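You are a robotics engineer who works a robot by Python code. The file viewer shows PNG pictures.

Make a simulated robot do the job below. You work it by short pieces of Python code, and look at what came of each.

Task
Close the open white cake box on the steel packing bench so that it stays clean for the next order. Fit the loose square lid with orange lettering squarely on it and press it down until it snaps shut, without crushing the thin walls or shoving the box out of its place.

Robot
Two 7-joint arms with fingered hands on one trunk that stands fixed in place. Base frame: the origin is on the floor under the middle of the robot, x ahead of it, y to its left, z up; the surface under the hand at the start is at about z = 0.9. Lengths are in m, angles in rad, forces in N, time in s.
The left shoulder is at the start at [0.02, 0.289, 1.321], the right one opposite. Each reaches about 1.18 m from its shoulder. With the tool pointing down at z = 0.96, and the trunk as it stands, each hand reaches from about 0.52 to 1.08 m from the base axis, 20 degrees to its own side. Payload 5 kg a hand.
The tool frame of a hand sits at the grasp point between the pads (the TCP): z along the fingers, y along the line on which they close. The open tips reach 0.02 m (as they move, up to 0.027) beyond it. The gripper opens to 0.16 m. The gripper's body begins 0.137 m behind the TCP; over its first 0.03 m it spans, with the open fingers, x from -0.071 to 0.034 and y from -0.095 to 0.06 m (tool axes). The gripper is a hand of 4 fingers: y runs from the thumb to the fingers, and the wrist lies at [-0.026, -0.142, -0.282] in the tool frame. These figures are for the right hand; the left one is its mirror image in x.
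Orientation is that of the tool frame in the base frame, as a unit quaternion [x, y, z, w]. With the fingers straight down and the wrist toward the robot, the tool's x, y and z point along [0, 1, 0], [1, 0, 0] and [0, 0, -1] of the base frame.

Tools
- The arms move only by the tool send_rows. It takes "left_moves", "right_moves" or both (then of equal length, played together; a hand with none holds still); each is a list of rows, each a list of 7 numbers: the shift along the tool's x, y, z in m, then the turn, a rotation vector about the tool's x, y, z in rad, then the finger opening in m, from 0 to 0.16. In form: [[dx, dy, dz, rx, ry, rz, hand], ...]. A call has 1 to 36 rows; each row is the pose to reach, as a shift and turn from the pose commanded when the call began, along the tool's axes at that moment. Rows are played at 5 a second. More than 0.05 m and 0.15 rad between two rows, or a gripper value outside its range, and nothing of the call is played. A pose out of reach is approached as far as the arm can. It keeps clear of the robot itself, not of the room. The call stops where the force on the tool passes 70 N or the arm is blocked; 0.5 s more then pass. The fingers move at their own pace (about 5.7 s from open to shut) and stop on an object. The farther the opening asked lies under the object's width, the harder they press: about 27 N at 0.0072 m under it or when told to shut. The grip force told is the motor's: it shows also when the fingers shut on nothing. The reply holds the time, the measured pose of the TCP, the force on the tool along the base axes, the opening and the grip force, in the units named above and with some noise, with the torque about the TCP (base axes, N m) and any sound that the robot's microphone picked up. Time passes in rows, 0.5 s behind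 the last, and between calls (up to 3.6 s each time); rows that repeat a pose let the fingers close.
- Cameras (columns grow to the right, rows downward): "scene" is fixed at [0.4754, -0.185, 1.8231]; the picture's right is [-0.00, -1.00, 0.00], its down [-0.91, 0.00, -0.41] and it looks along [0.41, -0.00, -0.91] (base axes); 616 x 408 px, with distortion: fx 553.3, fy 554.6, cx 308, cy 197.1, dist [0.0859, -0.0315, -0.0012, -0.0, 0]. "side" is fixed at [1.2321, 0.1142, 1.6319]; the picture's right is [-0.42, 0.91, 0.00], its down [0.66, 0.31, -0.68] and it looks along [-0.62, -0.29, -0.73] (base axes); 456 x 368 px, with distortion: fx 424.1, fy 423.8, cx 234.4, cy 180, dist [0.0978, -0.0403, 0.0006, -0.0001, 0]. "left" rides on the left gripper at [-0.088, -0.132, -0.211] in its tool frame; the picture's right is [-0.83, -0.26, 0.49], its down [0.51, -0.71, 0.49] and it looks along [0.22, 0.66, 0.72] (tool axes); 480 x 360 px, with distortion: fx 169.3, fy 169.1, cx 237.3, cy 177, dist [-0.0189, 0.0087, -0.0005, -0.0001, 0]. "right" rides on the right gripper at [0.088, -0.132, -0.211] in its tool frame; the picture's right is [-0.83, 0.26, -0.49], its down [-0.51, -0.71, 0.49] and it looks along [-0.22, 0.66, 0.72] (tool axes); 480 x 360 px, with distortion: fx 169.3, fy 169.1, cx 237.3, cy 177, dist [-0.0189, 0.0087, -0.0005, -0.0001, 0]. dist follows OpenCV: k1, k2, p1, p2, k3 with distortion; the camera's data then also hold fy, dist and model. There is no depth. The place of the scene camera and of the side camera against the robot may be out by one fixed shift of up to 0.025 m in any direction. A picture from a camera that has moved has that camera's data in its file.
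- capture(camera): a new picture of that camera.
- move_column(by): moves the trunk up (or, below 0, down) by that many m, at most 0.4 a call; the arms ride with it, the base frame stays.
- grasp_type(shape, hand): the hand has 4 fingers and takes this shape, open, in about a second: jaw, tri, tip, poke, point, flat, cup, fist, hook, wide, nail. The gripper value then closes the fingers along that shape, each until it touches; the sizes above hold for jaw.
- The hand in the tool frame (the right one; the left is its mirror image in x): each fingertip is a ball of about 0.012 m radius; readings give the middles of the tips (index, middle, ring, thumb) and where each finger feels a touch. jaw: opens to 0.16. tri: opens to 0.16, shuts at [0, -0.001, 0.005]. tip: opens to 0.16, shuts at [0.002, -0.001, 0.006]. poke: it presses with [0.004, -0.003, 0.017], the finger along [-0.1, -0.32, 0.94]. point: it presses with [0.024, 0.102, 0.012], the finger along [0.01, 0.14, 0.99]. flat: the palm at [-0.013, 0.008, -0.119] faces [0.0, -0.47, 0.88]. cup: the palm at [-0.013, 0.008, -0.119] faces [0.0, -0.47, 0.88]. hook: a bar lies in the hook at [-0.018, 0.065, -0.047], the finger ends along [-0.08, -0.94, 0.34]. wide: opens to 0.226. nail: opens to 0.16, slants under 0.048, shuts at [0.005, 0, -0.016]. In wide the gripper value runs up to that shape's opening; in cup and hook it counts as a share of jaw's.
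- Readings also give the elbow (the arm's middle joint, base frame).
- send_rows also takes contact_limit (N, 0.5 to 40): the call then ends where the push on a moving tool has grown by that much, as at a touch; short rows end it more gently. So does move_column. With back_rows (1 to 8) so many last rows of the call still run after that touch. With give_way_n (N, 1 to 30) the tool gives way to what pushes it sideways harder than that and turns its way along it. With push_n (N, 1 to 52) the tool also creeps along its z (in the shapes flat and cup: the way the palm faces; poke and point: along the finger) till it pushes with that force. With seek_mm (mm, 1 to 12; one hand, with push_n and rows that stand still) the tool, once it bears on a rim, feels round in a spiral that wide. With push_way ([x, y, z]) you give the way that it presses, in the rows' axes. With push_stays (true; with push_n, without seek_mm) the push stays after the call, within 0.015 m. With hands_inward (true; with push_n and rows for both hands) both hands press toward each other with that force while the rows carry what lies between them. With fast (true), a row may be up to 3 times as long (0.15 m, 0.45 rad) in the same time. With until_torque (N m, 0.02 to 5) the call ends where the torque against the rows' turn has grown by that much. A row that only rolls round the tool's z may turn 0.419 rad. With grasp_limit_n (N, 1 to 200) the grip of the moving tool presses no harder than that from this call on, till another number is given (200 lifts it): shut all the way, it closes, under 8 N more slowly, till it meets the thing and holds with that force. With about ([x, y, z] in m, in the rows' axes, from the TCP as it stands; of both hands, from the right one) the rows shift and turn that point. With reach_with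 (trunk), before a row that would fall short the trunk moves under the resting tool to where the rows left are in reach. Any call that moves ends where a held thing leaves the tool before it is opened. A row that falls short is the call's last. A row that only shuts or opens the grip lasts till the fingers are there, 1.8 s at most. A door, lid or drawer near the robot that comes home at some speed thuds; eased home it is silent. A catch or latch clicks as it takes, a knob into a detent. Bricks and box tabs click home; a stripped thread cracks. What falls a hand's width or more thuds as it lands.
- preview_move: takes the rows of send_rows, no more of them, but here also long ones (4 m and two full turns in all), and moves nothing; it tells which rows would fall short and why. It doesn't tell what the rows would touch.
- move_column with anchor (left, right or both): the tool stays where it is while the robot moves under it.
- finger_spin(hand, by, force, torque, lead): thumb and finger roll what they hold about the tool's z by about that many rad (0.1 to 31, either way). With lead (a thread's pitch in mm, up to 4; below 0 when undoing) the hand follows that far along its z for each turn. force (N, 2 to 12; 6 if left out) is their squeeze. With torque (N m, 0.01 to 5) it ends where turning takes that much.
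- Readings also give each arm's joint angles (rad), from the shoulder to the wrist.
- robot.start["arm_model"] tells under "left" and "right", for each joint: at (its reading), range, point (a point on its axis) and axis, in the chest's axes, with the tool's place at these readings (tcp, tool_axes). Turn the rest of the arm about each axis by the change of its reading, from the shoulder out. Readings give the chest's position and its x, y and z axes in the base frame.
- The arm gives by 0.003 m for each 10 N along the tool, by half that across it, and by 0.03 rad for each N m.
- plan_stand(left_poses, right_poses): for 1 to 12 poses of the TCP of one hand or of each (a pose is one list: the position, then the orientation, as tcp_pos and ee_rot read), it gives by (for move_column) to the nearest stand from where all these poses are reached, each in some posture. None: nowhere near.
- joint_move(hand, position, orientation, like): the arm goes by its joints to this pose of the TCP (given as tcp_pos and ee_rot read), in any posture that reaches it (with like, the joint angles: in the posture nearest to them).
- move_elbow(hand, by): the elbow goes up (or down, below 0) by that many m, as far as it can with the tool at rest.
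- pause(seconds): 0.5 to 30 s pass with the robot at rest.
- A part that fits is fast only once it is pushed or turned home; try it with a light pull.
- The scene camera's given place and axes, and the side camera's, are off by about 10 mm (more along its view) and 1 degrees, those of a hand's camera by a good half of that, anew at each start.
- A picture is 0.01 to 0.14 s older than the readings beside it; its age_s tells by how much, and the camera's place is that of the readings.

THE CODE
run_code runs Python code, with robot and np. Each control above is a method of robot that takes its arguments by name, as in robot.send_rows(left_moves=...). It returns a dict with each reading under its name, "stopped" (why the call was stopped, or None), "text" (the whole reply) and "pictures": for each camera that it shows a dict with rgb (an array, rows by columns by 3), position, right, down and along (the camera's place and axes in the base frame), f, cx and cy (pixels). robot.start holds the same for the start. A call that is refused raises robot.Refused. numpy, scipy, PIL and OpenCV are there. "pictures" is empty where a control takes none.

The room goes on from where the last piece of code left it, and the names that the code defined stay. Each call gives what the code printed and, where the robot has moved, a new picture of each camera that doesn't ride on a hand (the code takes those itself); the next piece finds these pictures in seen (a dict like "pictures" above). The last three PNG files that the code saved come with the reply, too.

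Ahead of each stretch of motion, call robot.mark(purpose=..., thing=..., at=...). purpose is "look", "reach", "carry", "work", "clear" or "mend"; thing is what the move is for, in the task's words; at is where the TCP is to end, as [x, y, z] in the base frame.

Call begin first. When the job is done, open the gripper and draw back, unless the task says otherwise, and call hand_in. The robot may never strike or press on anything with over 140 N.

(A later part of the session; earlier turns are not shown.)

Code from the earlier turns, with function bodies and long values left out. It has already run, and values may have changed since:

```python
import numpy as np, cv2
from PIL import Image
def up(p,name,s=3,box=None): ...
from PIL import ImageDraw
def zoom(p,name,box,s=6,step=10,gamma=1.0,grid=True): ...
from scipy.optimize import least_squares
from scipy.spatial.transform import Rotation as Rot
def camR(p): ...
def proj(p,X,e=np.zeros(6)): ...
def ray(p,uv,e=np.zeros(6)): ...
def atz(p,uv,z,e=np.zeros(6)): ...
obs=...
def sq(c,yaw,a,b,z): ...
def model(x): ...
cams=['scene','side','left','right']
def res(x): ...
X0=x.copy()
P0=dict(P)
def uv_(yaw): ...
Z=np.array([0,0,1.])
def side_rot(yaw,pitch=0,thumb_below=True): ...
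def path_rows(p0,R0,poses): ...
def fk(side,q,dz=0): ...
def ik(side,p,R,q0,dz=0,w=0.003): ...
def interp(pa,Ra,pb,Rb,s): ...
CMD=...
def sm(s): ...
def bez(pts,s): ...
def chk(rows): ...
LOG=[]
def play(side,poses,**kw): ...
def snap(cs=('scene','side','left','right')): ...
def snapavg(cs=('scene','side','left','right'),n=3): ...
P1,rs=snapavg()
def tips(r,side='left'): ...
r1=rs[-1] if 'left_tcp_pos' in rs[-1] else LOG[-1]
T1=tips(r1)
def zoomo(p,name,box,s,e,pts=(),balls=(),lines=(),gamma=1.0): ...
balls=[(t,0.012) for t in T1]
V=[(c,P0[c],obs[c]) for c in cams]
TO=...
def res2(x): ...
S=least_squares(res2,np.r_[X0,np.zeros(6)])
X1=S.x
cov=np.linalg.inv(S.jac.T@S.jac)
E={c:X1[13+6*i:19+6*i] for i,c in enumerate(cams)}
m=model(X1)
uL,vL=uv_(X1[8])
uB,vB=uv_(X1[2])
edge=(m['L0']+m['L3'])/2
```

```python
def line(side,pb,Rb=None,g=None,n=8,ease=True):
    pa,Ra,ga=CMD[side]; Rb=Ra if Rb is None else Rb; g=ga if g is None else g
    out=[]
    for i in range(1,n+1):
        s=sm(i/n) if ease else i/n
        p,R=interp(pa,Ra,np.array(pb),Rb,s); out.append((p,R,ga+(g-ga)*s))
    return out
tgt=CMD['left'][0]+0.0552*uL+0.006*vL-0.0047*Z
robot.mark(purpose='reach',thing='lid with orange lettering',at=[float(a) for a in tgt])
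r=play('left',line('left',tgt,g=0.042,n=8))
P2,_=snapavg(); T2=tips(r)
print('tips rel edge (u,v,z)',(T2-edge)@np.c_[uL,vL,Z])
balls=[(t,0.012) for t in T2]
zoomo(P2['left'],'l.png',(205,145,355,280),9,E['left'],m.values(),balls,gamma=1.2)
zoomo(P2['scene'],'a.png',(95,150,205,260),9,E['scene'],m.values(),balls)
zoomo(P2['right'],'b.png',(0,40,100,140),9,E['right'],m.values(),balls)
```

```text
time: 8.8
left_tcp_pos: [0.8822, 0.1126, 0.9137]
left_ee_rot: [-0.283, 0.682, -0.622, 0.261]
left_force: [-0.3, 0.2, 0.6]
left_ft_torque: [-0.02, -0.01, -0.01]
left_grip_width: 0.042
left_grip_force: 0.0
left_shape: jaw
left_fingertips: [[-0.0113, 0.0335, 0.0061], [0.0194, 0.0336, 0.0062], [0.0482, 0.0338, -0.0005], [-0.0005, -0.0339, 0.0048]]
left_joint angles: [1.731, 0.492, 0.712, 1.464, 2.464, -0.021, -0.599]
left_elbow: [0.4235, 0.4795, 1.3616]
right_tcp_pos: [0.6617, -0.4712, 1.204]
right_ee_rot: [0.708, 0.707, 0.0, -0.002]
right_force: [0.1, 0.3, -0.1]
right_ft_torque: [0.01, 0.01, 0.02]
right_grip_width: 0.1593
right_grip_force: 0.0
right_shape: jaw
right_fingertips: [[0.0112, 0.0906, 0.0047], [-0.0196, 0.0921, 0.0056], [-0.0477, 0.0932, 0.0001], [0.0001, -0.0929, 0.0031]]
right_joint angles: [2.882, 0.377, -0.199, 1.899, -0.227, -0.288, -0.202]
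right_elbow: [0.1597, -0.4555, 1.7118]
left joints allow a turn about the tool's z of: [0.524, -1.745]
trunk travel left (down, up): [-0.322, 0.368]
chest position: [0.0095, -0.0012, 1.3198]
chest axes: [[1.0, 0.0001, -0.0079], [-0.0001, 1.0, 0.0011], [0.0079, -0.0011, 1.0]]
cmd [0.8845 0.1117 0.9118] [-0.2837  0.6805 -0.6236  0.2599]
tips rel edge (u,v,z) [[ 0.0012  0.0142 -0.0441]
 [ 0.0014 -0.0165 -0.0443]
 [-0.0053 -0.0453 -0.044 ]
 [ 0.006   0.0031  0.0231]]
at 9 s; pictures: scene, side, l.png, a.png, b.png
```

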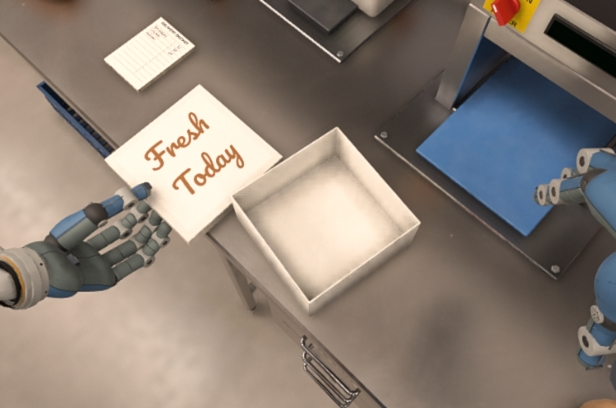

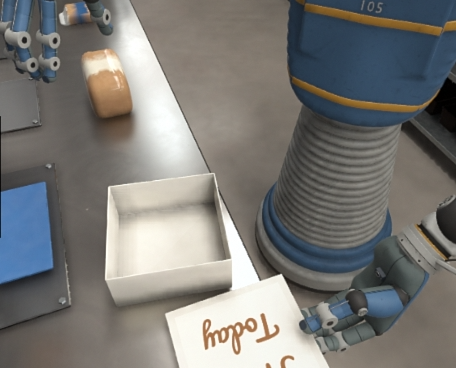

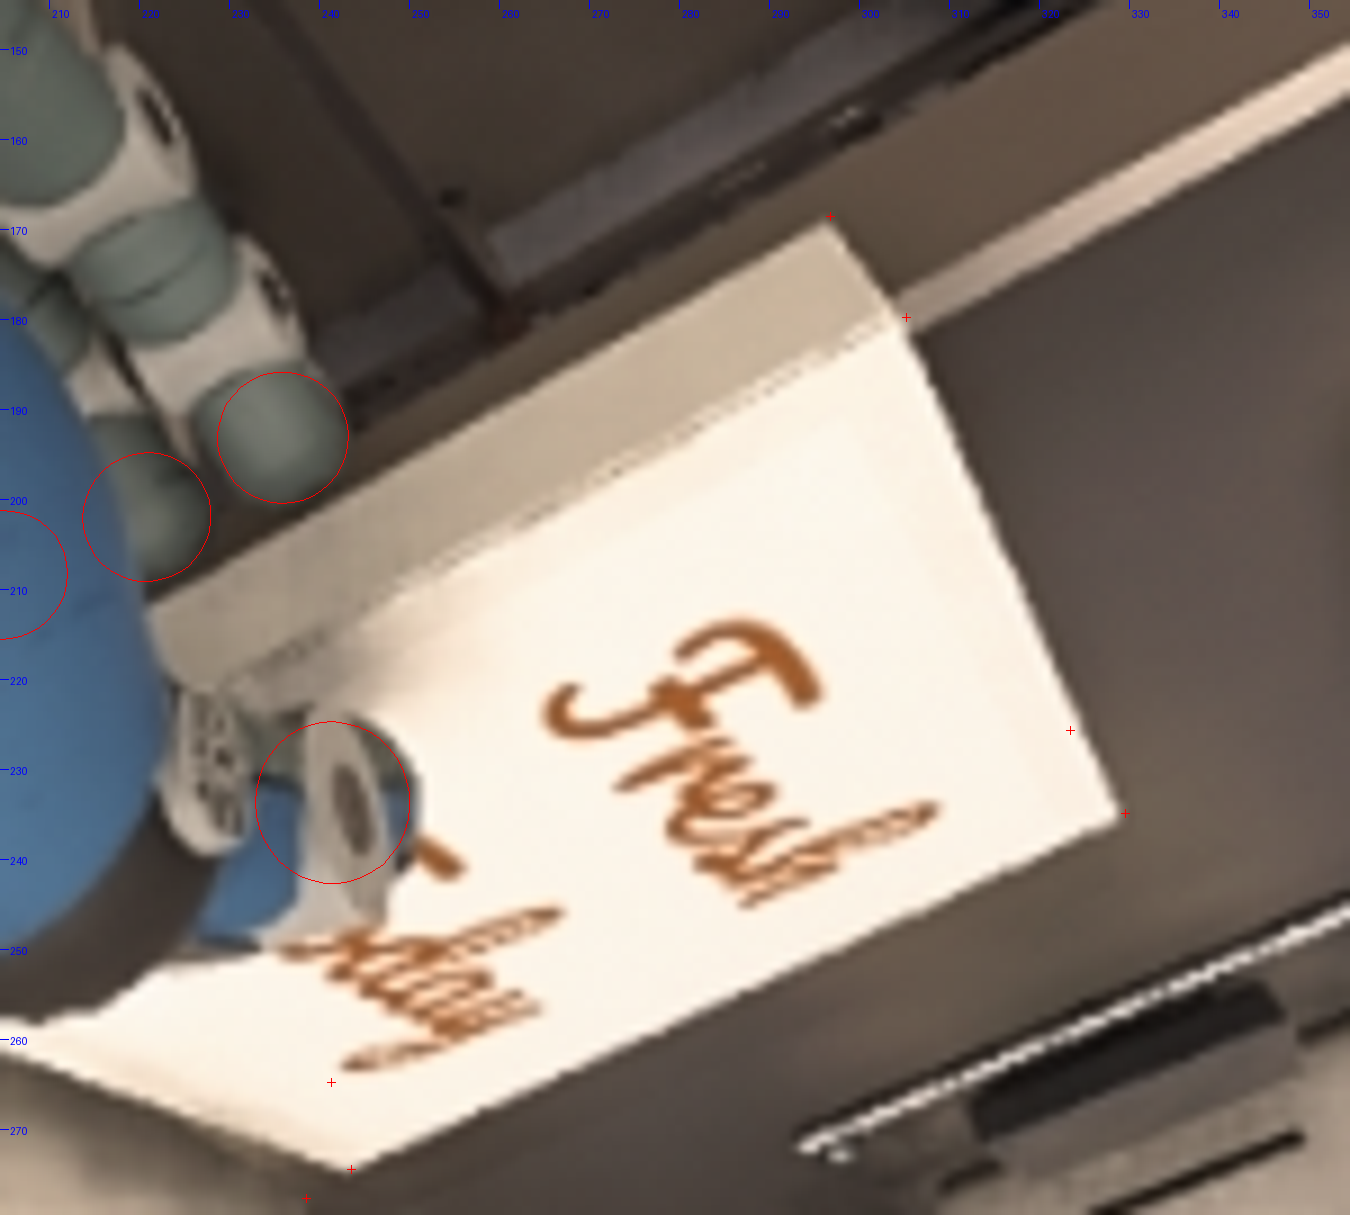

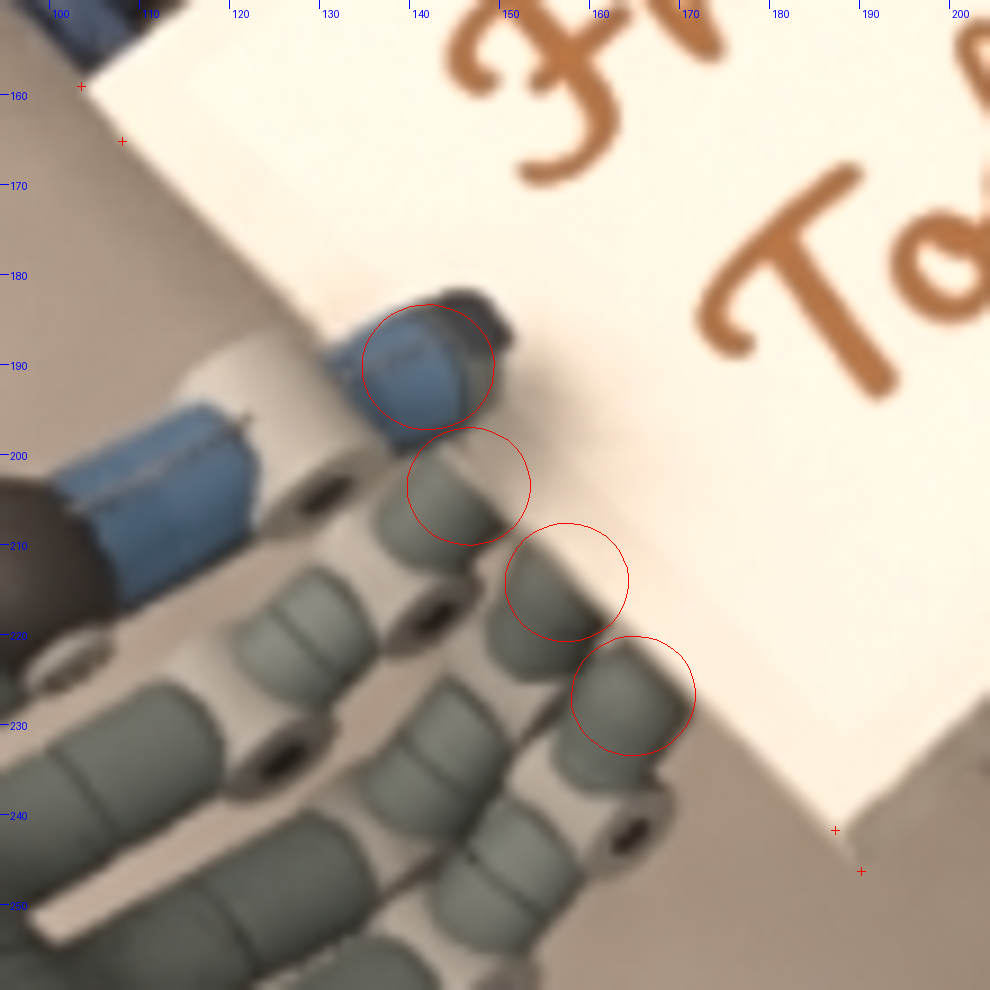

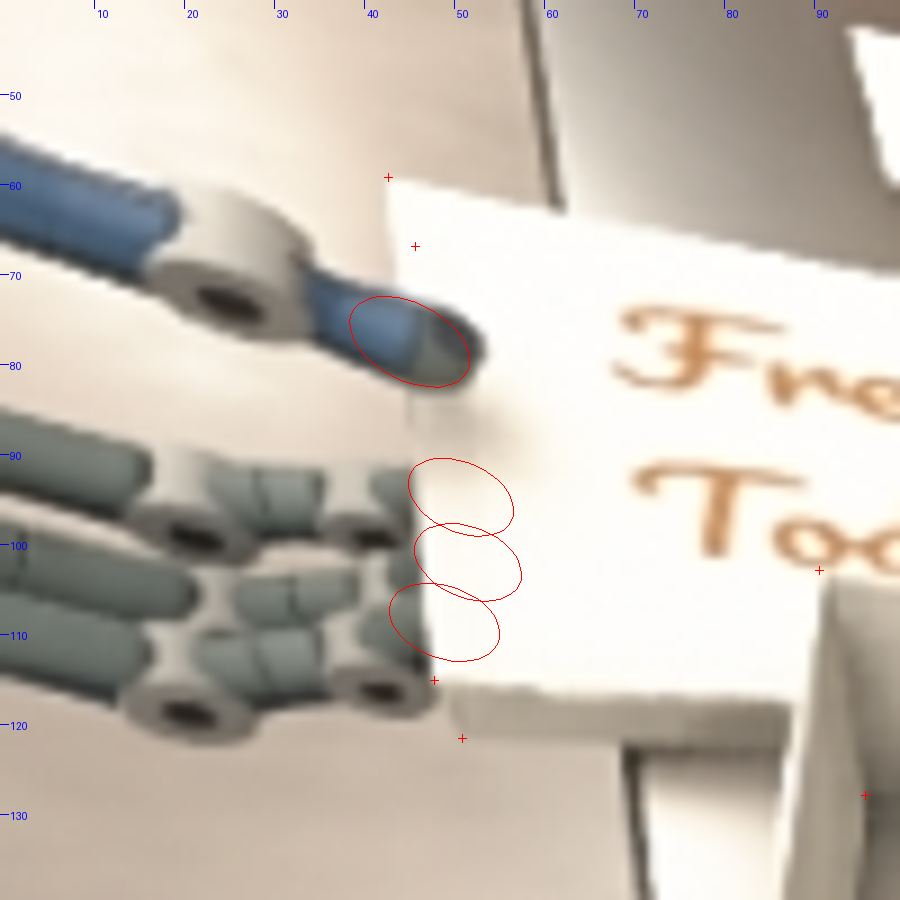

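```python
p,R,g=CMD['left']
robot.mark(purpose='reach',thing='lid with orange lettering',at=[float(a) for a in p-0.001*Z])
r=play('left',[(p-0.001*Z,R,0.03),(p-0.001*Z,R,0.0)],grasp_limit_n=12)
P3,_=snapavg(); T3=tips(r)
print('tips rel edge (u,v,z)',(T3-edge)@np.c_[uL,vL,Z])
balls=[(t,0.012) for t in T3]
zoomo(P3['left'],'l.png',(205,145,355,280),7,E['left'],m.values(),balls,gamma=1.2)
zoomo(P3['scene'],'a.png',(90,70,300,260),5,E['scene'],m.values(),balls)
```

```text
time: 10.4
left_tcp_pos: [0.8837, 0.1117, 0.9136]
left_ee_rot: [-0.282, 0.682, -0.622, 0.262]
left_force: [-0.4, -0.3, -0.6]
left_ft_torque: [0.03, -0.12, -0.04]
left_grip_width: 0.02
left_grip_force: 11.9
left_shape: jaw
left_fingertips: [[-0.0105, 0.0206, 0.0067], [0.0185, 0.0219, 0.006], [0.0486, 0.021, 0.0011], [0.0001, -0.023, 0.0041]]
left_touch: [[-0.0104, 0.0126, 0.0039], [0.0182, 0.0108, 0.0048], [0.048, 0.0104, 0.0027], [0.0005, -0.0127, 0.0056]]
left_joint angles: [1.73, 0.49, 0.71, 1.463, 2.463, -0.023, -0.597]
left_elbow: [0.4232, 0.4806, 1.3594]
right_tcp_pos: [0.6615, -0.4711, 1.2043]
right_ee_rot: [0.708, 0.707, 0.0, -0.002]
right_force: [-0.6, 0.0, 0.8]
right_ft_torque: [-0.01, -0.01, 0.03]
right_grip_width: 0.1593
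right_grip_force: 0.0
right_shape: jaw
right_fingertips: [[0.0112, 0.0906, 0.0047], [-0.0196, 0.0921, 0.0056], [-0.0477, 0.0932, 0.0001], [0.0001, -0.0929, 0.0031]]
right_joint angles: [2.882, 0.377, -0.199, 1.897, -0.227, -0.288, -0.202]
right_elbow: [0.1597, -0.4555, 1.7118]
left joints allow a turn about the tool's z of: [0.524, -1.745]
trunk travel left (down, up): [-0.322, 0.368]
chest position: [0.0092, -0.0011, 1.3198]
chest axes: [[1.0, 0.0, -0.0077], [0.0, 1.0, 0.001], [0.0077, -0.001, 1.0]]
cmd [0.8845 0.1117 0.9108] [-0.2837  0.6805 -0.6236  0.2599]
tips rel edge (u,v,z) [[ 0.0047  0.0138 -0.0313]
 [ 0.0039 -0.0152 -0.0328]
 [-0.0008 -0.0453 -0.0316]
 [ 0.006   0.0029  0.0122]]
at 10 s; pictures: scene, side, l.png, a.png
```

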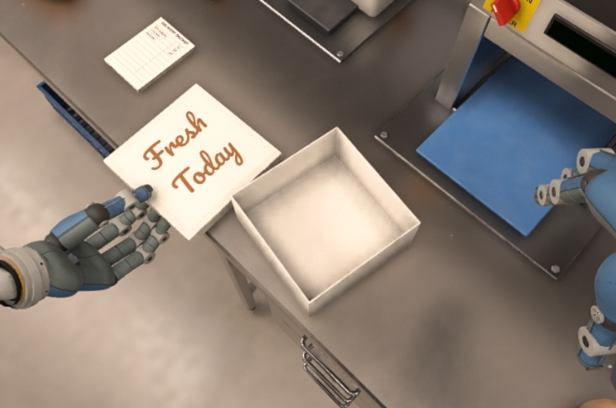

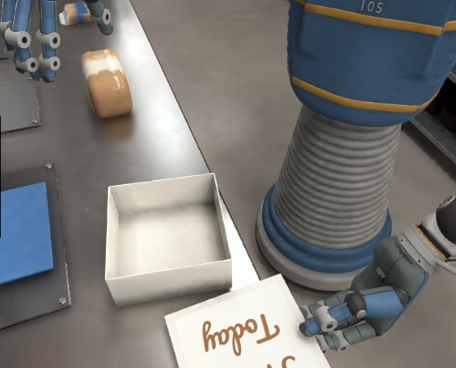

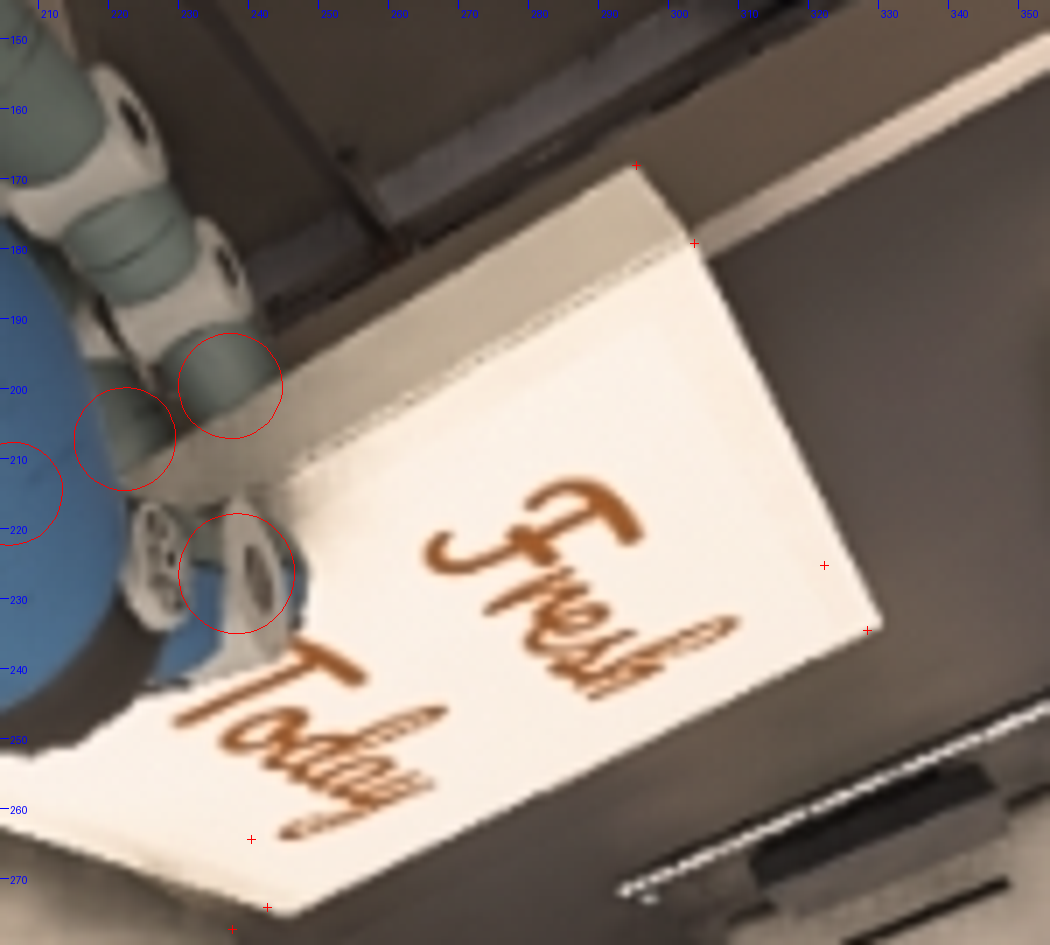

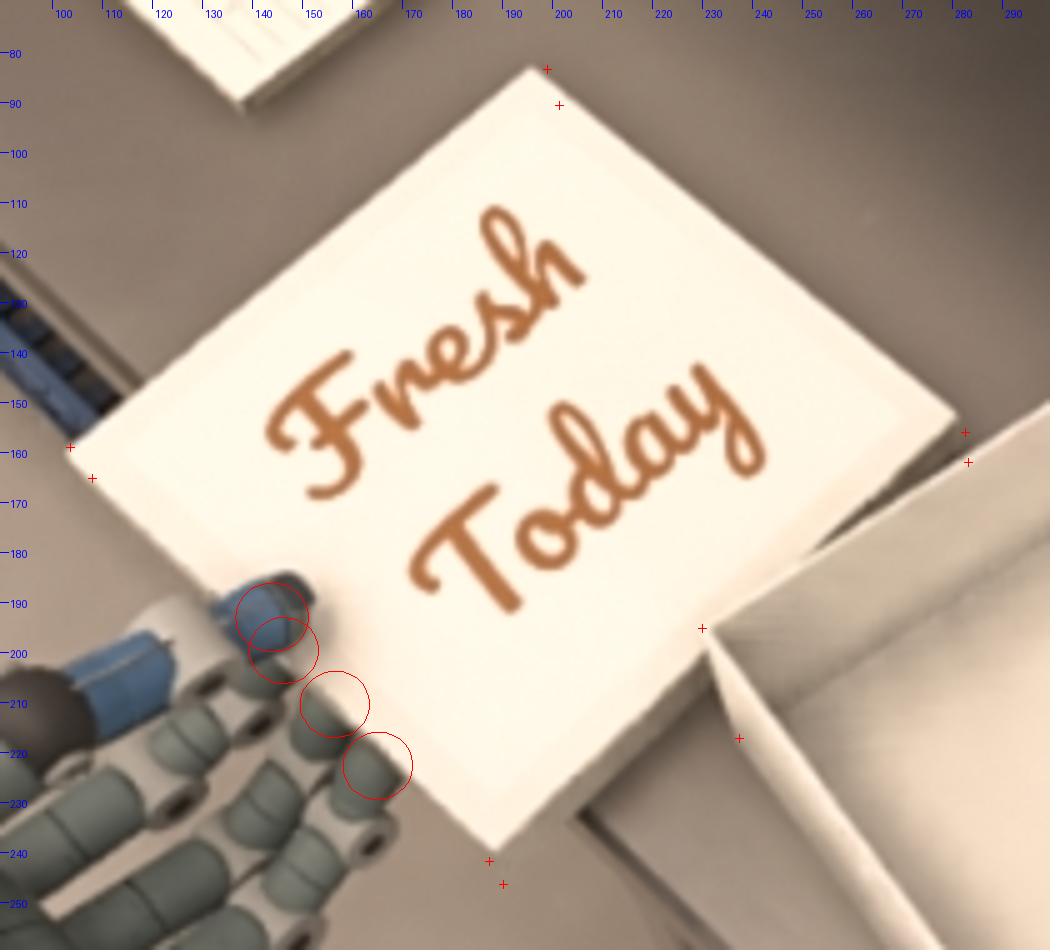

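```python
p,R,g=CMD['left']
tgt=p+0.155*Z
robot.mark(purpose='carry',thing='lid with orange lettering',at=[0.763,-0.11,1.035])
r=play('left',line('left',tgt,n=12))
P4,_=snapavg(); T4=tips(r)
up(P4['left'],'l.png',2); up(P4['right'],'r.png',2); up(P4['scene'],'a.png',2)
```

```text
time: 13.1
left_tcp_pos: [0.884, 0.1139, 1.0663]
left_ee_rot: [-0.284, 0.681, -0.623, 0.259]
left_force: [-0.4, 0.6, -0.5]
left_ft_torque: [-0.01, 0.01, 0.01]
left_grip_width: 0.0145
left_grip_force: 12.1
left_shape: jaw
left_fingertips: [[-0.0104, 0.0158, 0.0065], [0.0202, 0.016, 0.0051], [0.0482, 0.0195, 0.0006], [-0.0007, -0.0169, 0.0031]]
left_touch: [[-0.0123, 0.0105, 0.0009], [0.0216, 0.0115, -0.0061], [0.0458, 0.0082, 0.0006], [0.0019, -0.0082, -0.002]]
left_joint angles: [2.03, 0.506, 0.639, 1.593, 2.463, 0.091, -0.44]
left_elbow: [0.3924, 0.4904, 1.4741]
right_tcp_pos: [0.6617, -0.471, 1.2041]
right_ee_rot: [0.708, 0.707, 0.0, -0.002]
right_force: [0.2, -0.4, 0.0]
right_ft_torque: [0.02, 0.04, 0.02]
right_grip_width: 0.1593
right_grip_force: 0.0
right_shape: jaw
right_fingertips: [[0.0112, 0.0906, 0.0047], [-0.0196, 0.0921, 0.0056], [-0.0477, 0.0932, 0.0001], [0.0001, -0.0929, 0.0031]]
right_joint angles: [2.882, 0.377, -0.199, 1.897, -0.227, -0.288, -0.202]
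right_elbow: [0.1605, -0.4593, 1.7129]
left joints allow a turn about the tool's z of: [0.698, -2.618]
trunk travel left (down, up): [-0.322, 0.368]
chest position: [0.0092, -0.001, 1.3198]
chest axes: [[1.0, 0.0, -0.0077], [0.0, 1.0, 0.001], [0.0077, -0.001, 1.0]]
cmd [0.8845 0.1117 1.0658] [-0.2837  0.6805 -0.6236  0.2599]
at 13 s; pictures: scene, side, l.png, r.png, a.png
```

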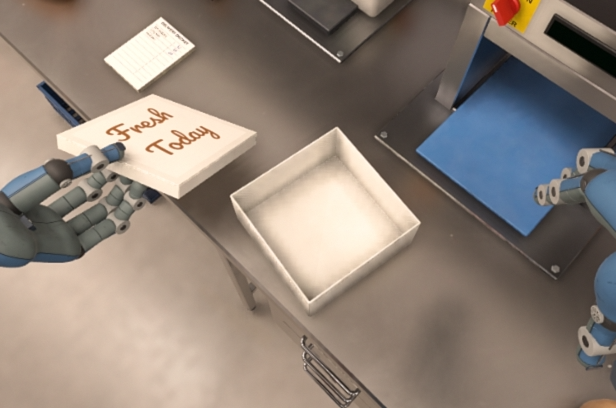

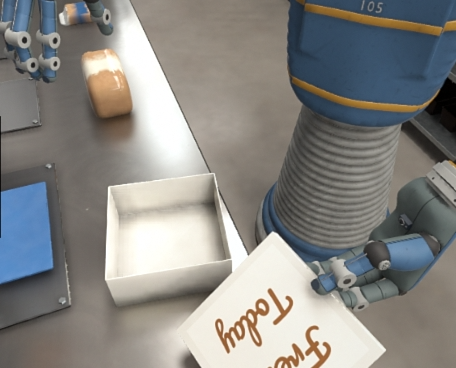

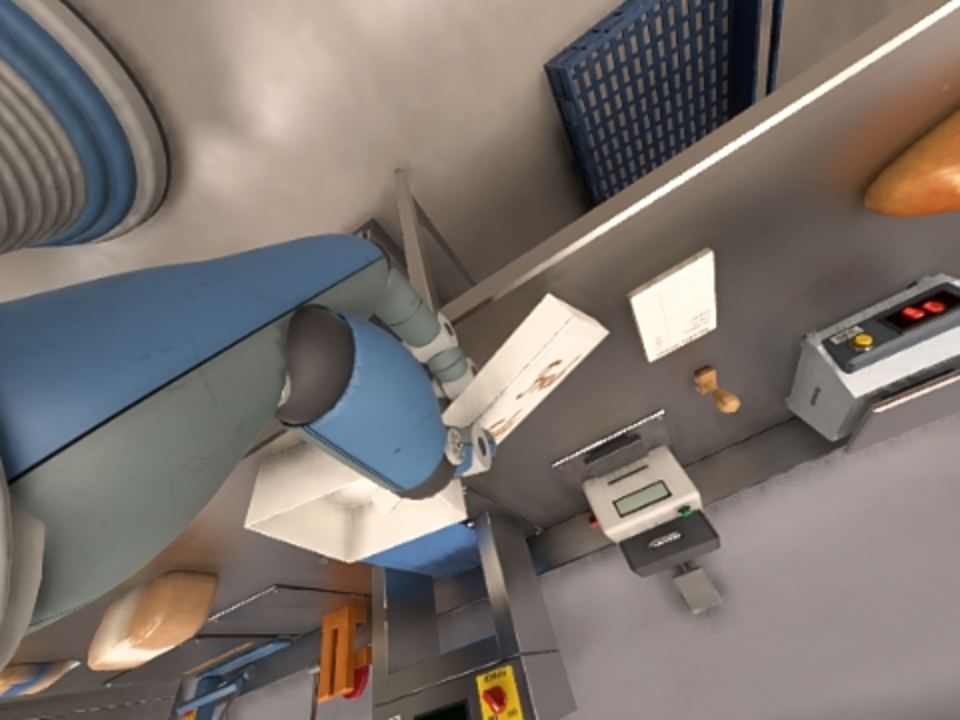

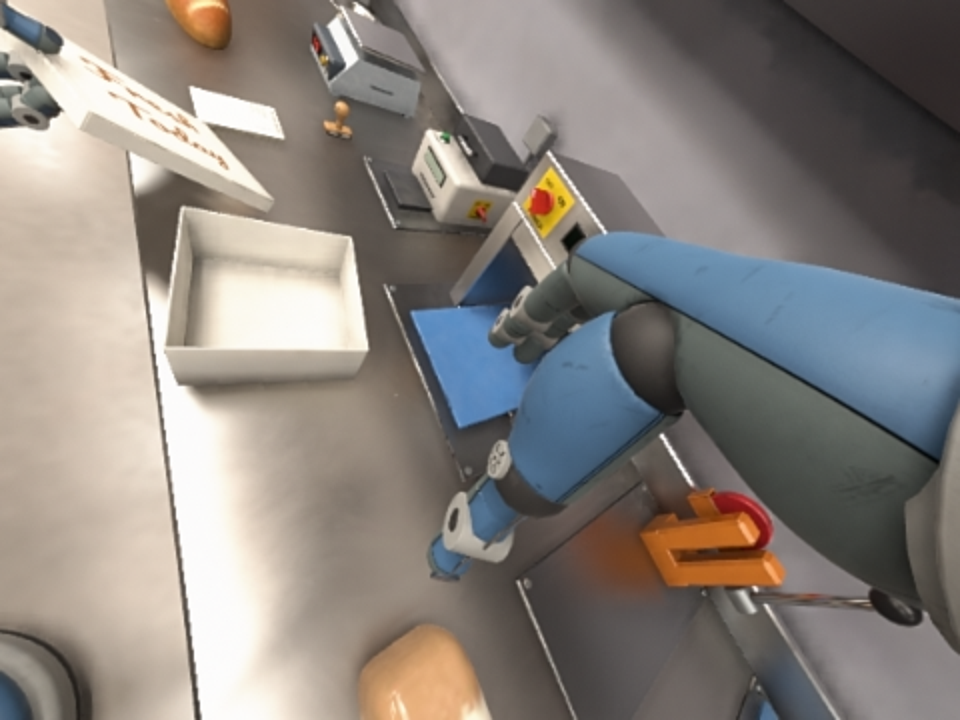

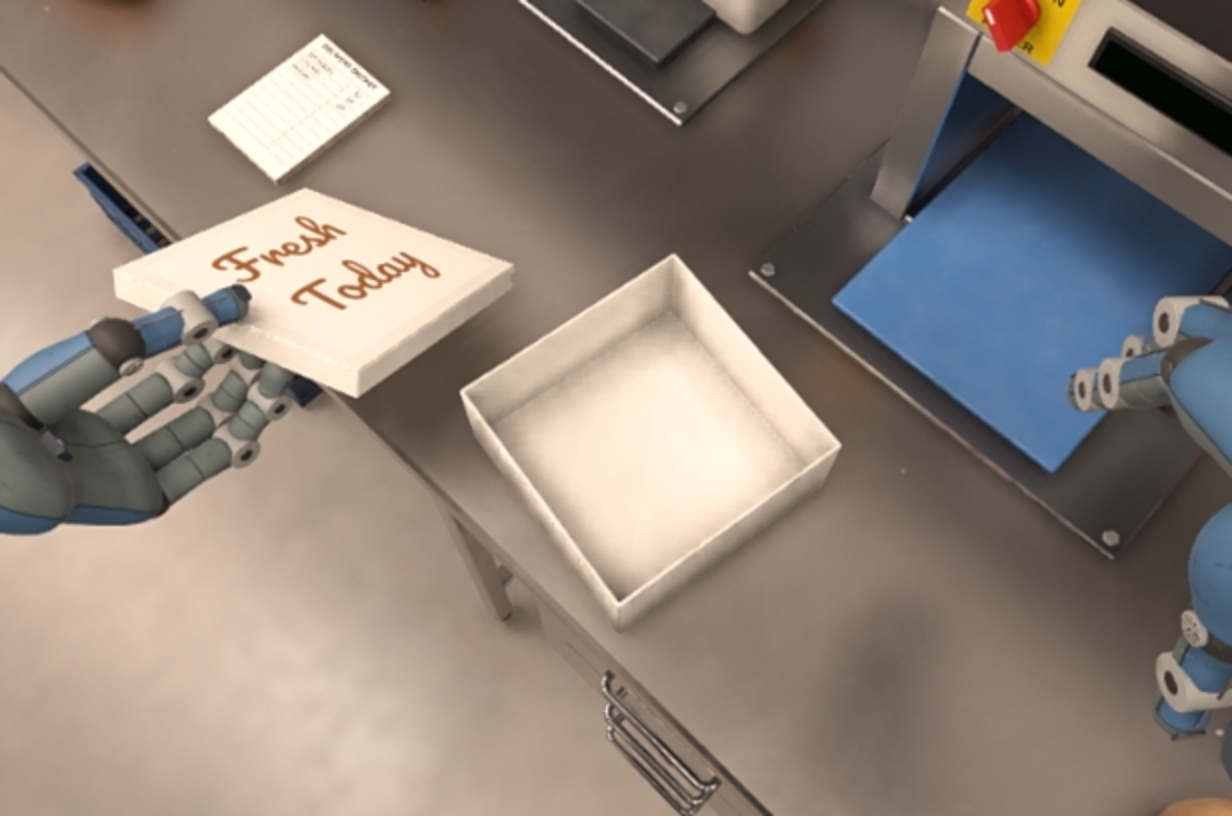

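```python
LW=0.2295; LH=0.024; BW=0.2194
LC={}
for i,(a,b) in enumerate([(-1,1),(1,1),(1,-1),(-1,-1)]):
    LC[f'L{i}']=np.array([a*LW/2,b*LW/2,0]); LC[f'L{i}b']=np.array([a*LW/2,b*LW/2,-LH])
def lidR(q): return Rot.from_euler('ZYX',q[3:6])
def lidpts(q): return {k:q[:3]+lidR(q).apply(v) for k,v in LC.items()}
def fit_lid(Pp,ob,q0):
    def f(q):
        L=lidpts(q); return np.concatenate([proj(Pp[c],L[k],E[c])[0]-uv for c in ob for k,uv in ob[c].items()])
    s=least_squares(f,q0); print('rms',np.sqrt(np.mean(s.fun**2)).round(2)); return s.x
ob={'scene':{'L0':(56,134.5),'L1':(152,93.5),'L2':(257,132),'L3':(179,182),'L3b':(179,198.5),'L2b':(255.5,143.5),'L0b':(57.5,148)},
    'side':{'L3':(273,232),'L0':(385,350),'L2':(178,330)},'left':{'L0b':(274.5,146),'L0':(288,157),'L1':(304.5,166)}}
q4=fit_lid(P4,ob,np.array([0.95,0.04,1.0,-0.78,0.7,0]))
print(q4[:3],np.degrees(q4[3:]))
L4=lidpts(q4); F=np.c_[uL,vL,Z]
for k in L4: print(k,(L4[k]-np.r_[edge[:2],0])@F)
print('tips in lid frame',lidR(q4).inv().apply(T4-q4[:3])+[LW/2,0,0])
def lidlines(L): return [(L[f'L{i}'],L[f'L{(i+1)%4}']) for i in range(4)]+[(L[f'L{i}b'],L[f'L{(i+1)%4}b']) for i in range(4)]
balls=[(t,0.012) for t in T4]
zoomo(P4['left'],'l.png',(190,130,320,250),8,E['left'],L4.values(),balls,gamma=1.2)
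zoomo(P4['scene'],'a.png',(40,80,270,250),5,E['scene'],L4.values(),balls)
zoomo(P4['right'],'b.png',(0,0,150,120),8,E['right'],L4.values(),balls)
```

```text
rms 0.98
[0.964  0.0623 1.0096] [-31.1275  34.0841  -8.0704]
L0 [-0.0364  0.1105  1.0606]
L0b [-0.0485  0.1041  1.0409]
L1 [0.1483 0.1555 0.932 ]
L1b [0.1362 0.1491 0.9123]
L2 [ 0.2197 -0.0609  0.9586]
L2b [ 0.2076 -0.0674  0.939 ]
L3 [ 0.035  -0.106   1.0873]
L3b [ 0.0229 -0.1124  1.0676]
tips in lid frame [[ 0.0194  0.0138 -0.014 ]
 [ 0.0123 -0.0147 -0.0229]
 [ 0.0047 -0.0392 -0.0353]
 [-0.0013  0.001   0.0102]]
at 13 s; pictures: l.png, a.png, b.png
```

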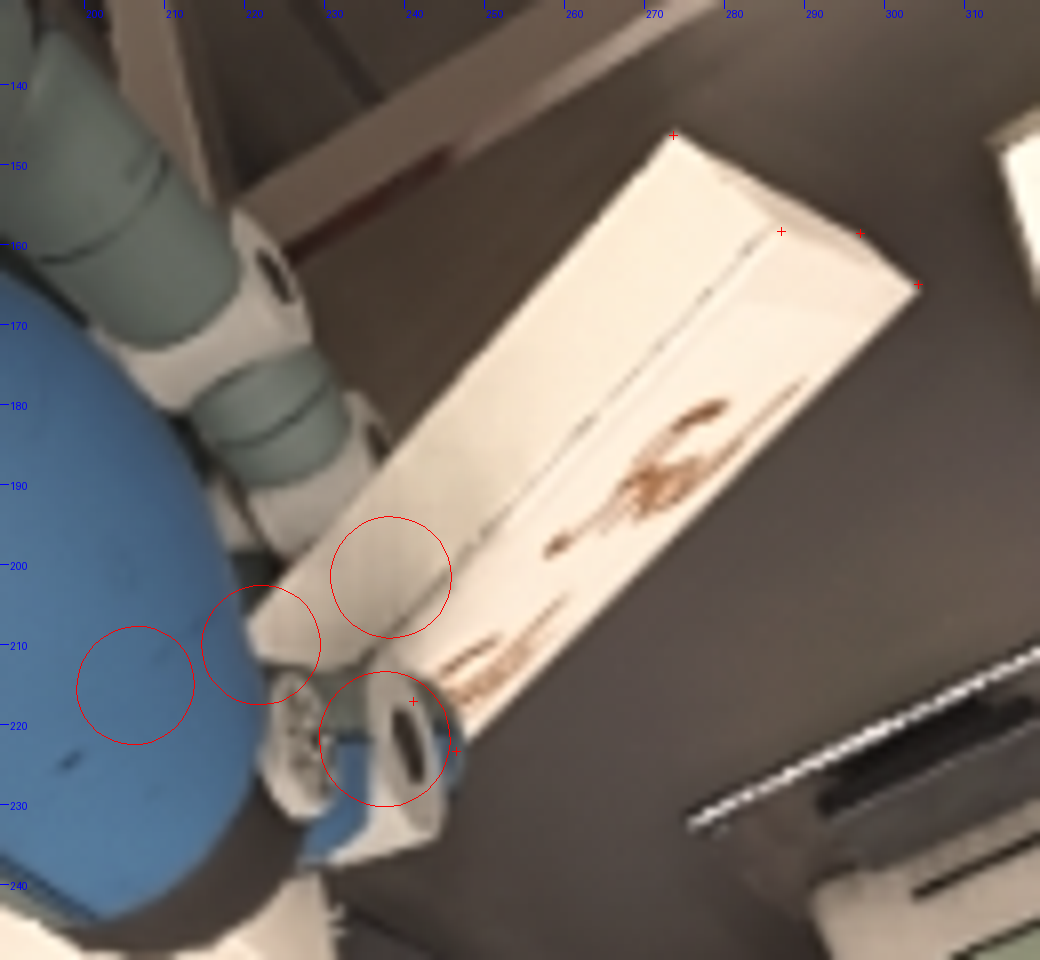

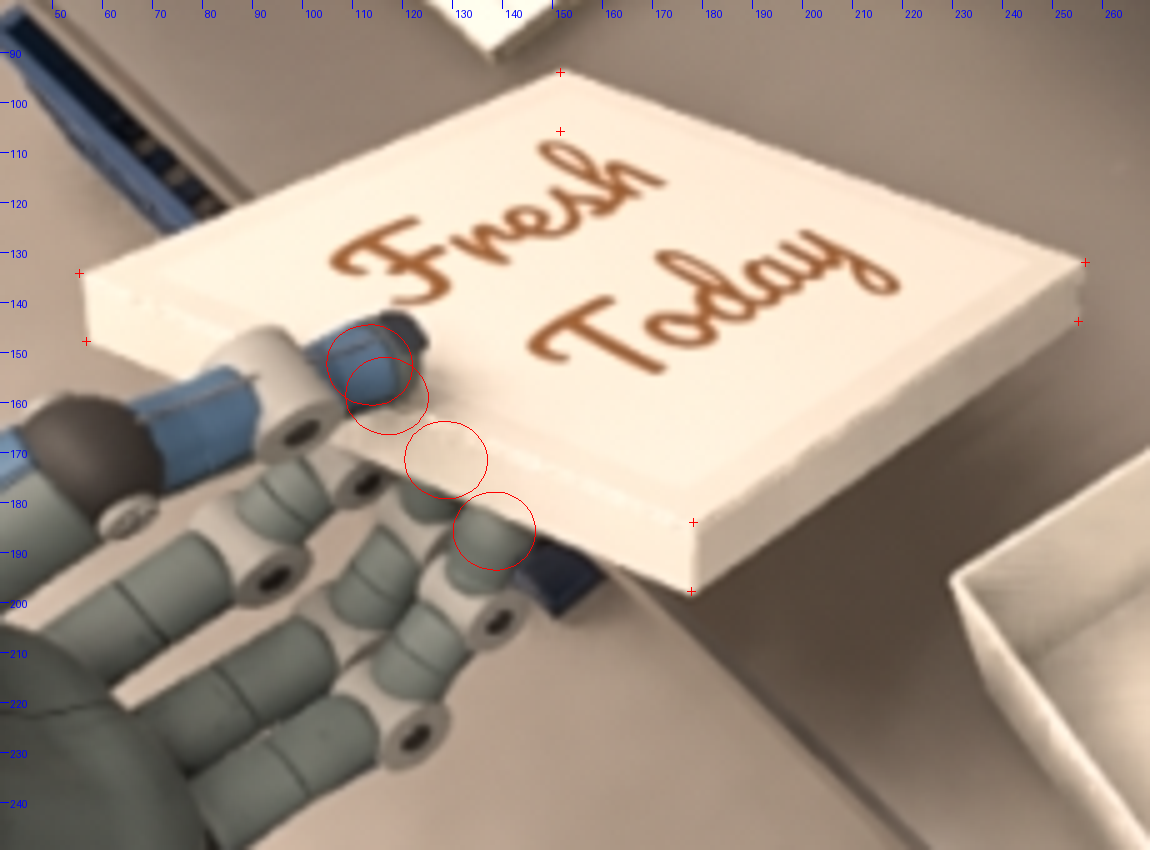

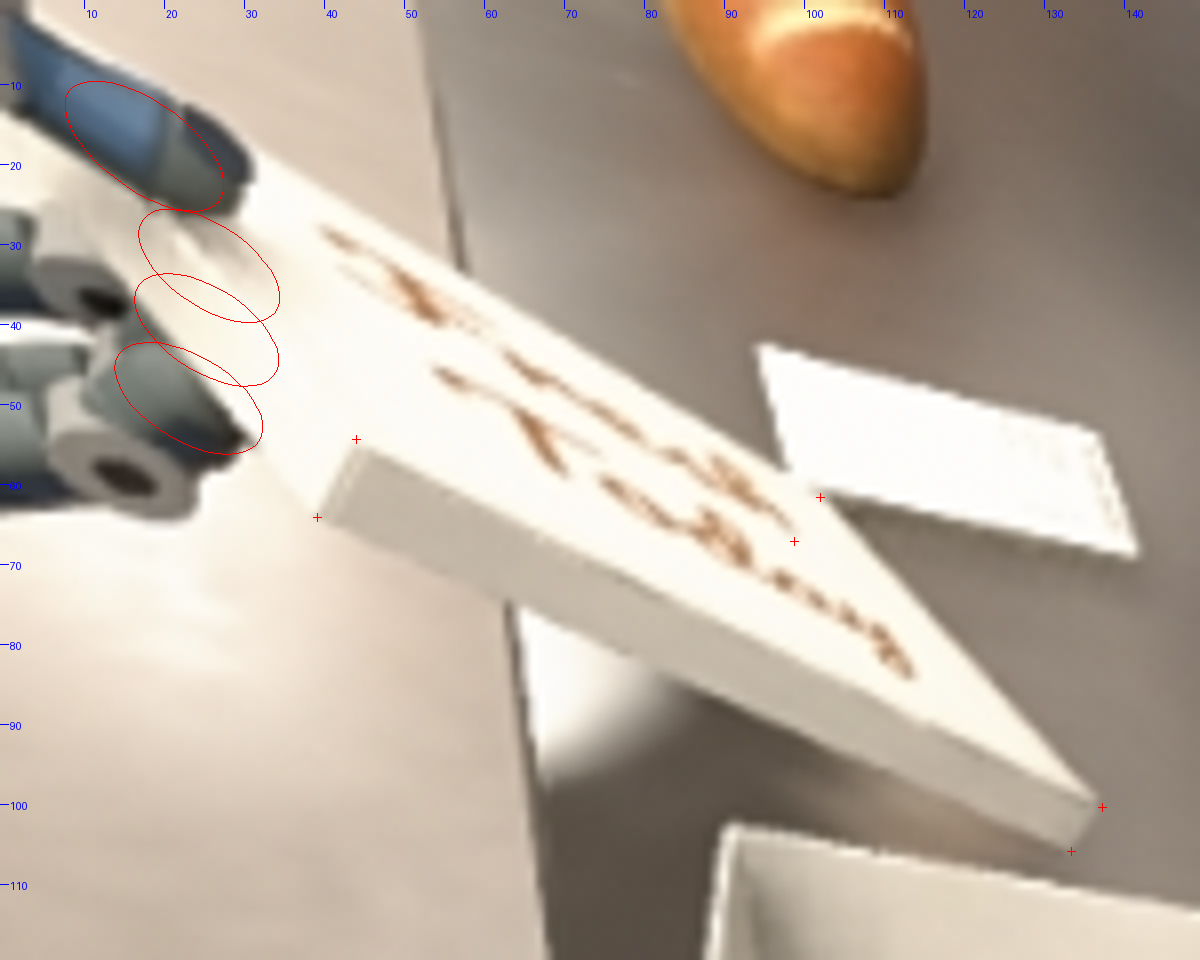

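```python
def tri(obs_):
    A=np.zeros((3,3)); b=np.zeros(3)
    for p,e,uv in obs_:
        t,d=ray(p,uv,e); M=np.eye(3)-np.outer(d,d); A+=M; b+=M@t
    return np.linalg.solve(A,b)
def totool(r,X,side='left'): return Rot.from_quat(r[side+'_ee_rot']).inv().apply(X-np.array(r[side+'_tcp_pos']))
r2=LOG[1]; r4=LOG[3]
for n,a,b in [('ring DIP',(170.4,238),(42,116.2)),('ring PIP',(153.4,257),(20.3,118.7)),('index DIP',(144.3,217.5),(40.4,99.2)),('index PIP',(125,233.6),(21.2,99.2)),('thumb IP',(130.8,204.8),(24.8,73.2))]:
    print(n,totool(r2,tri([(P2['scene'],E['scene'],a),(P2['right'],E['right'],b)])))
print('P4 ring DIP',totool(r4,tri([(P4['scene'],E['scene'],(138.9,203.9)),(P4['right'],E['right'],(15.1,59.5))])))
print('P4 index DIP',totool(r4,tri([(P4['scene'],E['scene'],(113,176)),(P4['right'],E['right'],(12.3,37))])))
for n,a,b in [('index DIP -x',(348.8,339.9),(233.7,174)),('index PIP -x',(368.4,335.8),(221,155))]:
    print(n,totool(LOG[0],tri([(P1['side'],E['side'],a),(P1['left'],E['left'],b)])))
Pn,_=snapavg(('scene',)); print('change',np.abs(Pn['scene']['rgb'].astype(float)-P4['scene']['rgb'])[80:210,40:270].max())
# lid in the hand
pt=np.array(r4['left_tcp_pos']); Rt=Rot.from_quat(r4['left_ee_rot'])
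G=(Rt.inv().apply(q4[:3]-pt),Rt.inv()*lidR(q4))
def hand_for(c,Rl,G): 
    R=Rl*G[1].inv(); return c-R.apply(G[0]),R
cB=np.r_[X1[:2],X1[5]]; yawB=X1[2]; FB=np.c_[uB,vB,Z]
def rest_pose(o,dz=0,tilt=None):
    th=np.arctan(0.021/(LW-o-0.003)) if tilt is None else tilt
    Rl=Rot.from_euler('ZYX',[yawB,-th,0]); piv=cB-uB*BW/2
    return piv-Rl.apply([-LW/2+o,0,-0.003])+dz*Z,Rl
for o in (0.05,0.065):
    c,Rl=rest_pose(o); ph,Rh=hand_for(c,Rl,G)
    print(o,ph,'axes in box frame',FB.T@Rh.as_matrix(),sep='\n')
    q=np.array(r4['left_joint angles'])
    for s in np.linspace(0,1,11)[1:]: q,er=ik('left',*interp(pt,Rt,ph,Rh,s),q)
    print(q,er,fk('left',q)[2][[3,5]])
```

```text
ring DIP [ 0.074   0.0366 -0.0117]
ring PIP [ 0.0737  0.0545 -0.0535]
index DIP [ 0.0059  0.0399 -0.0152]
index PIP [-0.0043  0.0608 -0.0555]
thumb IP [ 0.0157 -0.0472 -0.0279]
P4 ring DIP [ 0.0623  0.0394 -0.0151]
P4 index DIP [ 0.0032  0.027  -0.0147]
index DIP -x [-0.0259  0.0523 -0.0153]
index PIP -x [-0.0298  0.061  -0.0549]
change 3.0
0.05
[ 0.7412 -0.0764  0.9874]
axes in box frame
[[-0.1633  0.5846  0.7947]
 [-0.9437  0.1424 -0.2987]
 [-0.2878 -0.7987  0.5284]]
[ 1.3097  0.486   1.0584  1.4438  1.3304 -0.589  -0.2548] 1.306651528561354e-05 [[0.4113 0.4725 1.1989]
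 [0.5935 0.2009 0.9447]]
0.065
[ 0.7326 -0.0643  0.985 ]
axes in box frame
[[-0.1601  0.5933  0.7889]
 [-0.9437  0.1424 -0.2987]
 [-0.2896 -0.7923  0.537 ]]
[ 1.3057  0.5084  1.0471  1.4632  1.3263 -0.6137 -0.2663] 1.2444855391639643e-05 [[0.4066 0.4818 1.1981]
 [0.5852 0.2126 0.9389]]
at 13 s; pictures: none, as the robot has not moved
```

```python
OV=0.075
c,Rl=rest_pose(OV,dz=0.045); ph,Rh=hand_for(c,Rl,G)
pa,Ra,_=CMD['left']
N=26; poses=[]
for i in range(1,N+1):
    t=i/N
    R=interp(pa,Ra,ph,Rh,sm(t/0.7))[1]
    p=bez([pa,pa+0.02*Z-0.02*uL,ph+0.05*Z,ph],sm(t))
    poses.append((p,R,0.0))
def boxdist(X):
    Y=(X-cB)@FB; d=np.c_[np.abs(Y[:,0])-BW/2,np.abs(Y[:,1])-BW/2,Y[:,2]]
    return np.linalg.norm(np.maximum(d,0),axis=1)+np.minimum(d.max(1),0)
ring=np.vstack([np.linspace(LC[f'L{i}b'],LC[f'L{(i+1)%4}b'],20) for i in range(4)])
for p,R,g in poses[1::2]:
    W=p+R.apply(G[0]+G[1].apply(ring)); print(p,'box',boxdist(W).min().round(3),'minz',W[:,2].min().round(3),np.degrees((R*G[1]).as_euler('ZYX')).round(1))
rows=path_rows(pa,Ra,poses); print(chk(rows)); print(robot.preview_move(left_moves=rows)['text'])
```

```text
[0.8836 0.1123 1.0668] box 0.044 minz 0.917 [-31.9  32.5  -8. ]
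[0.8803 0.1121 1.0693] box 0.043 minz 0.932 [-34.1  28.7  -8. ]
[0.8723 0.1076 1.0724] box 0.038 minz 0.954 [-37.1  23.1  -7.6]
[0.8583 0.0956 1.0749] box 0.027 minz 0.981 [-40.6  16.4  -6.8]
[0.838  0.0752 1.076 ] box 0.035 minz 1.011 [-44.4   9.5  -5.5]
[0.8134 0.048  1.0748] box 0.053 minz 1.038 [-48.    3.   -3.8]
[0.7875 0.0179 1.0709] box 0.065 minz 1.049 [-51.3  -2.5  -2.1]
[ 0.764  -0.0104  1.0643] box 0.061 minz 1.045 [-53.7  -6.3  -0.7]
[ 0.7458 -0.0328  1.0557] box 0.052 minz 1.037 [-54.8  -7.9  -0. ]
[ 0.7342 -0.0473  1.0461] box 0.042 minz 1.028 [-54.8  -7.9   0. ]
[ 0.7287 -0.0542  1.0372] box 0.033 minz 1.019 [-54.8  -7.9   0. ]
[ 0.7271 -0.0562  1.0306] box 0.027 minz 1.012 [-54.8  -7.9   0. ]
[ 0.727  -0.0563  1.0281] box 0.024 minz 1.01 [-54.8  -7.9   0. ]
(np.float64(0.01998620661179908), 0.0708215332542702)
every row is in reach
left fingertips at the last pose, as now bent (base frame): [[0.742, -0.062, 1.023], [0.717, -0.074, 1.013], [0.693, -0.083, 1.0], [0.719, -0.05, 1.044]]
at 13 s; pictures: scene, side
```

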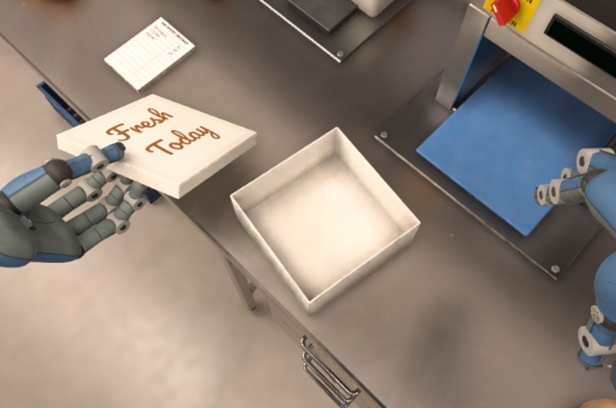

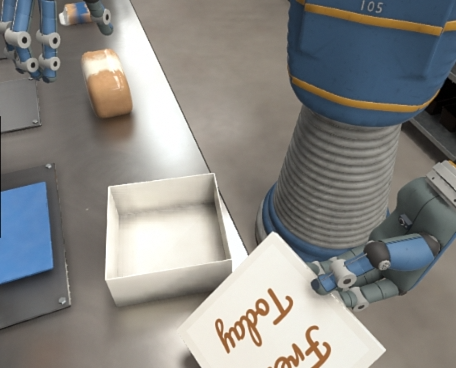

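```python
poses=[]
for i in range(1,N+1):
    t=i/N
    R=interp(pa,Ra,ph,Rh,sm(t/0.65))[1]
    p=bez([pa,pa+0.04*Z-0.01*uL,ph+0.05*Z,ph],sm(t))
    poses.append((p,R,0.0))
robot.mark(purpose='carry',thing='lid with orange lettering',at=[float(a) for a in ph-0.045*Z])
r5=r=play('left',poses)
P5,_=snapavg(); T5=tips(r)
up(P5['left'],'l.png',2); up(P5['right'],'r.png',2); up(P5['scene'],'a.png',2)
```

```text
time: 18.7
left_tcp_pos: [0.7252, -0.0548, 1.0304]
left_ee_rot: [-0.025, -0.476, 0.839, -0.262]
left_force: [-0.2, -0.7, 0.0]
left_ft_torque: [0.06, 0.02, 0.01]
left_grip_width: 0.0104
left_grip_force: 12.2
left_shape: jaw
left_fingertips: [[-0.0113, 0.0136, 0.0062], [0.0197, 0.0152, 0.005], [0.0482, 0.0195, 0.0006], [0.0002, -0.0187, 0.0043]]
left_touch: [[-0.0128, 0.0058, 0.009], [0.021, 0.0111, -0.0052], [0.0461, 0.0105, 0.0021], [0.0018, -0.0071, -0.0009]]
left_joint angles: [0.63, 0.56, 2.155, 1.602, 2.316, 0.304, -1.806]
left_elbow: [0.2683, 0.5017, 1.0127]
right_tcp_pos: [0.6616, -0.471, 1.2043]
right_ee_rot: [0.708, 0.707, 0.0, -0.002]
right_force: [-0.2, 0.7, 0.7]
right_ft_torque: [0.05, 0.04, 0.01]
right_grip_width: 0.1593
right_grip_force: 0.0
right_shape: jaw
right_fingertips: [[0.0112, 0.0906, 0.0047], [-0.0196, 0.0921, 0.0056], [-0.0477, 0.0932, 0.0001], [0.0001, -0.0929, 0.0031]]
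right_joint angles: [2.878, 0.375, -0.197, 1.895, -0.225, -0.29, -0.201]
right_elbow: [0.1586, -0.4608, 1.7109]
left joints allow a turn about the tool's z of: [0.524, -1.571]
trunk travel left (down, up): [-0.322, 0.368]
chest position: [0.0095, -0.0012, 1.3202]
chest axes: [[1.0, 0.0, -0.0068], [0.0, 1.0, 0.0013], [0.0068, -0.0013, 1.0]]
cmd [ 0.727  -0.0563  1.0281] [ 0.0248  0.477  -0.8388  0.2614]
at 19 s; pictures: scene, side, l.png, r.png, a.png
```

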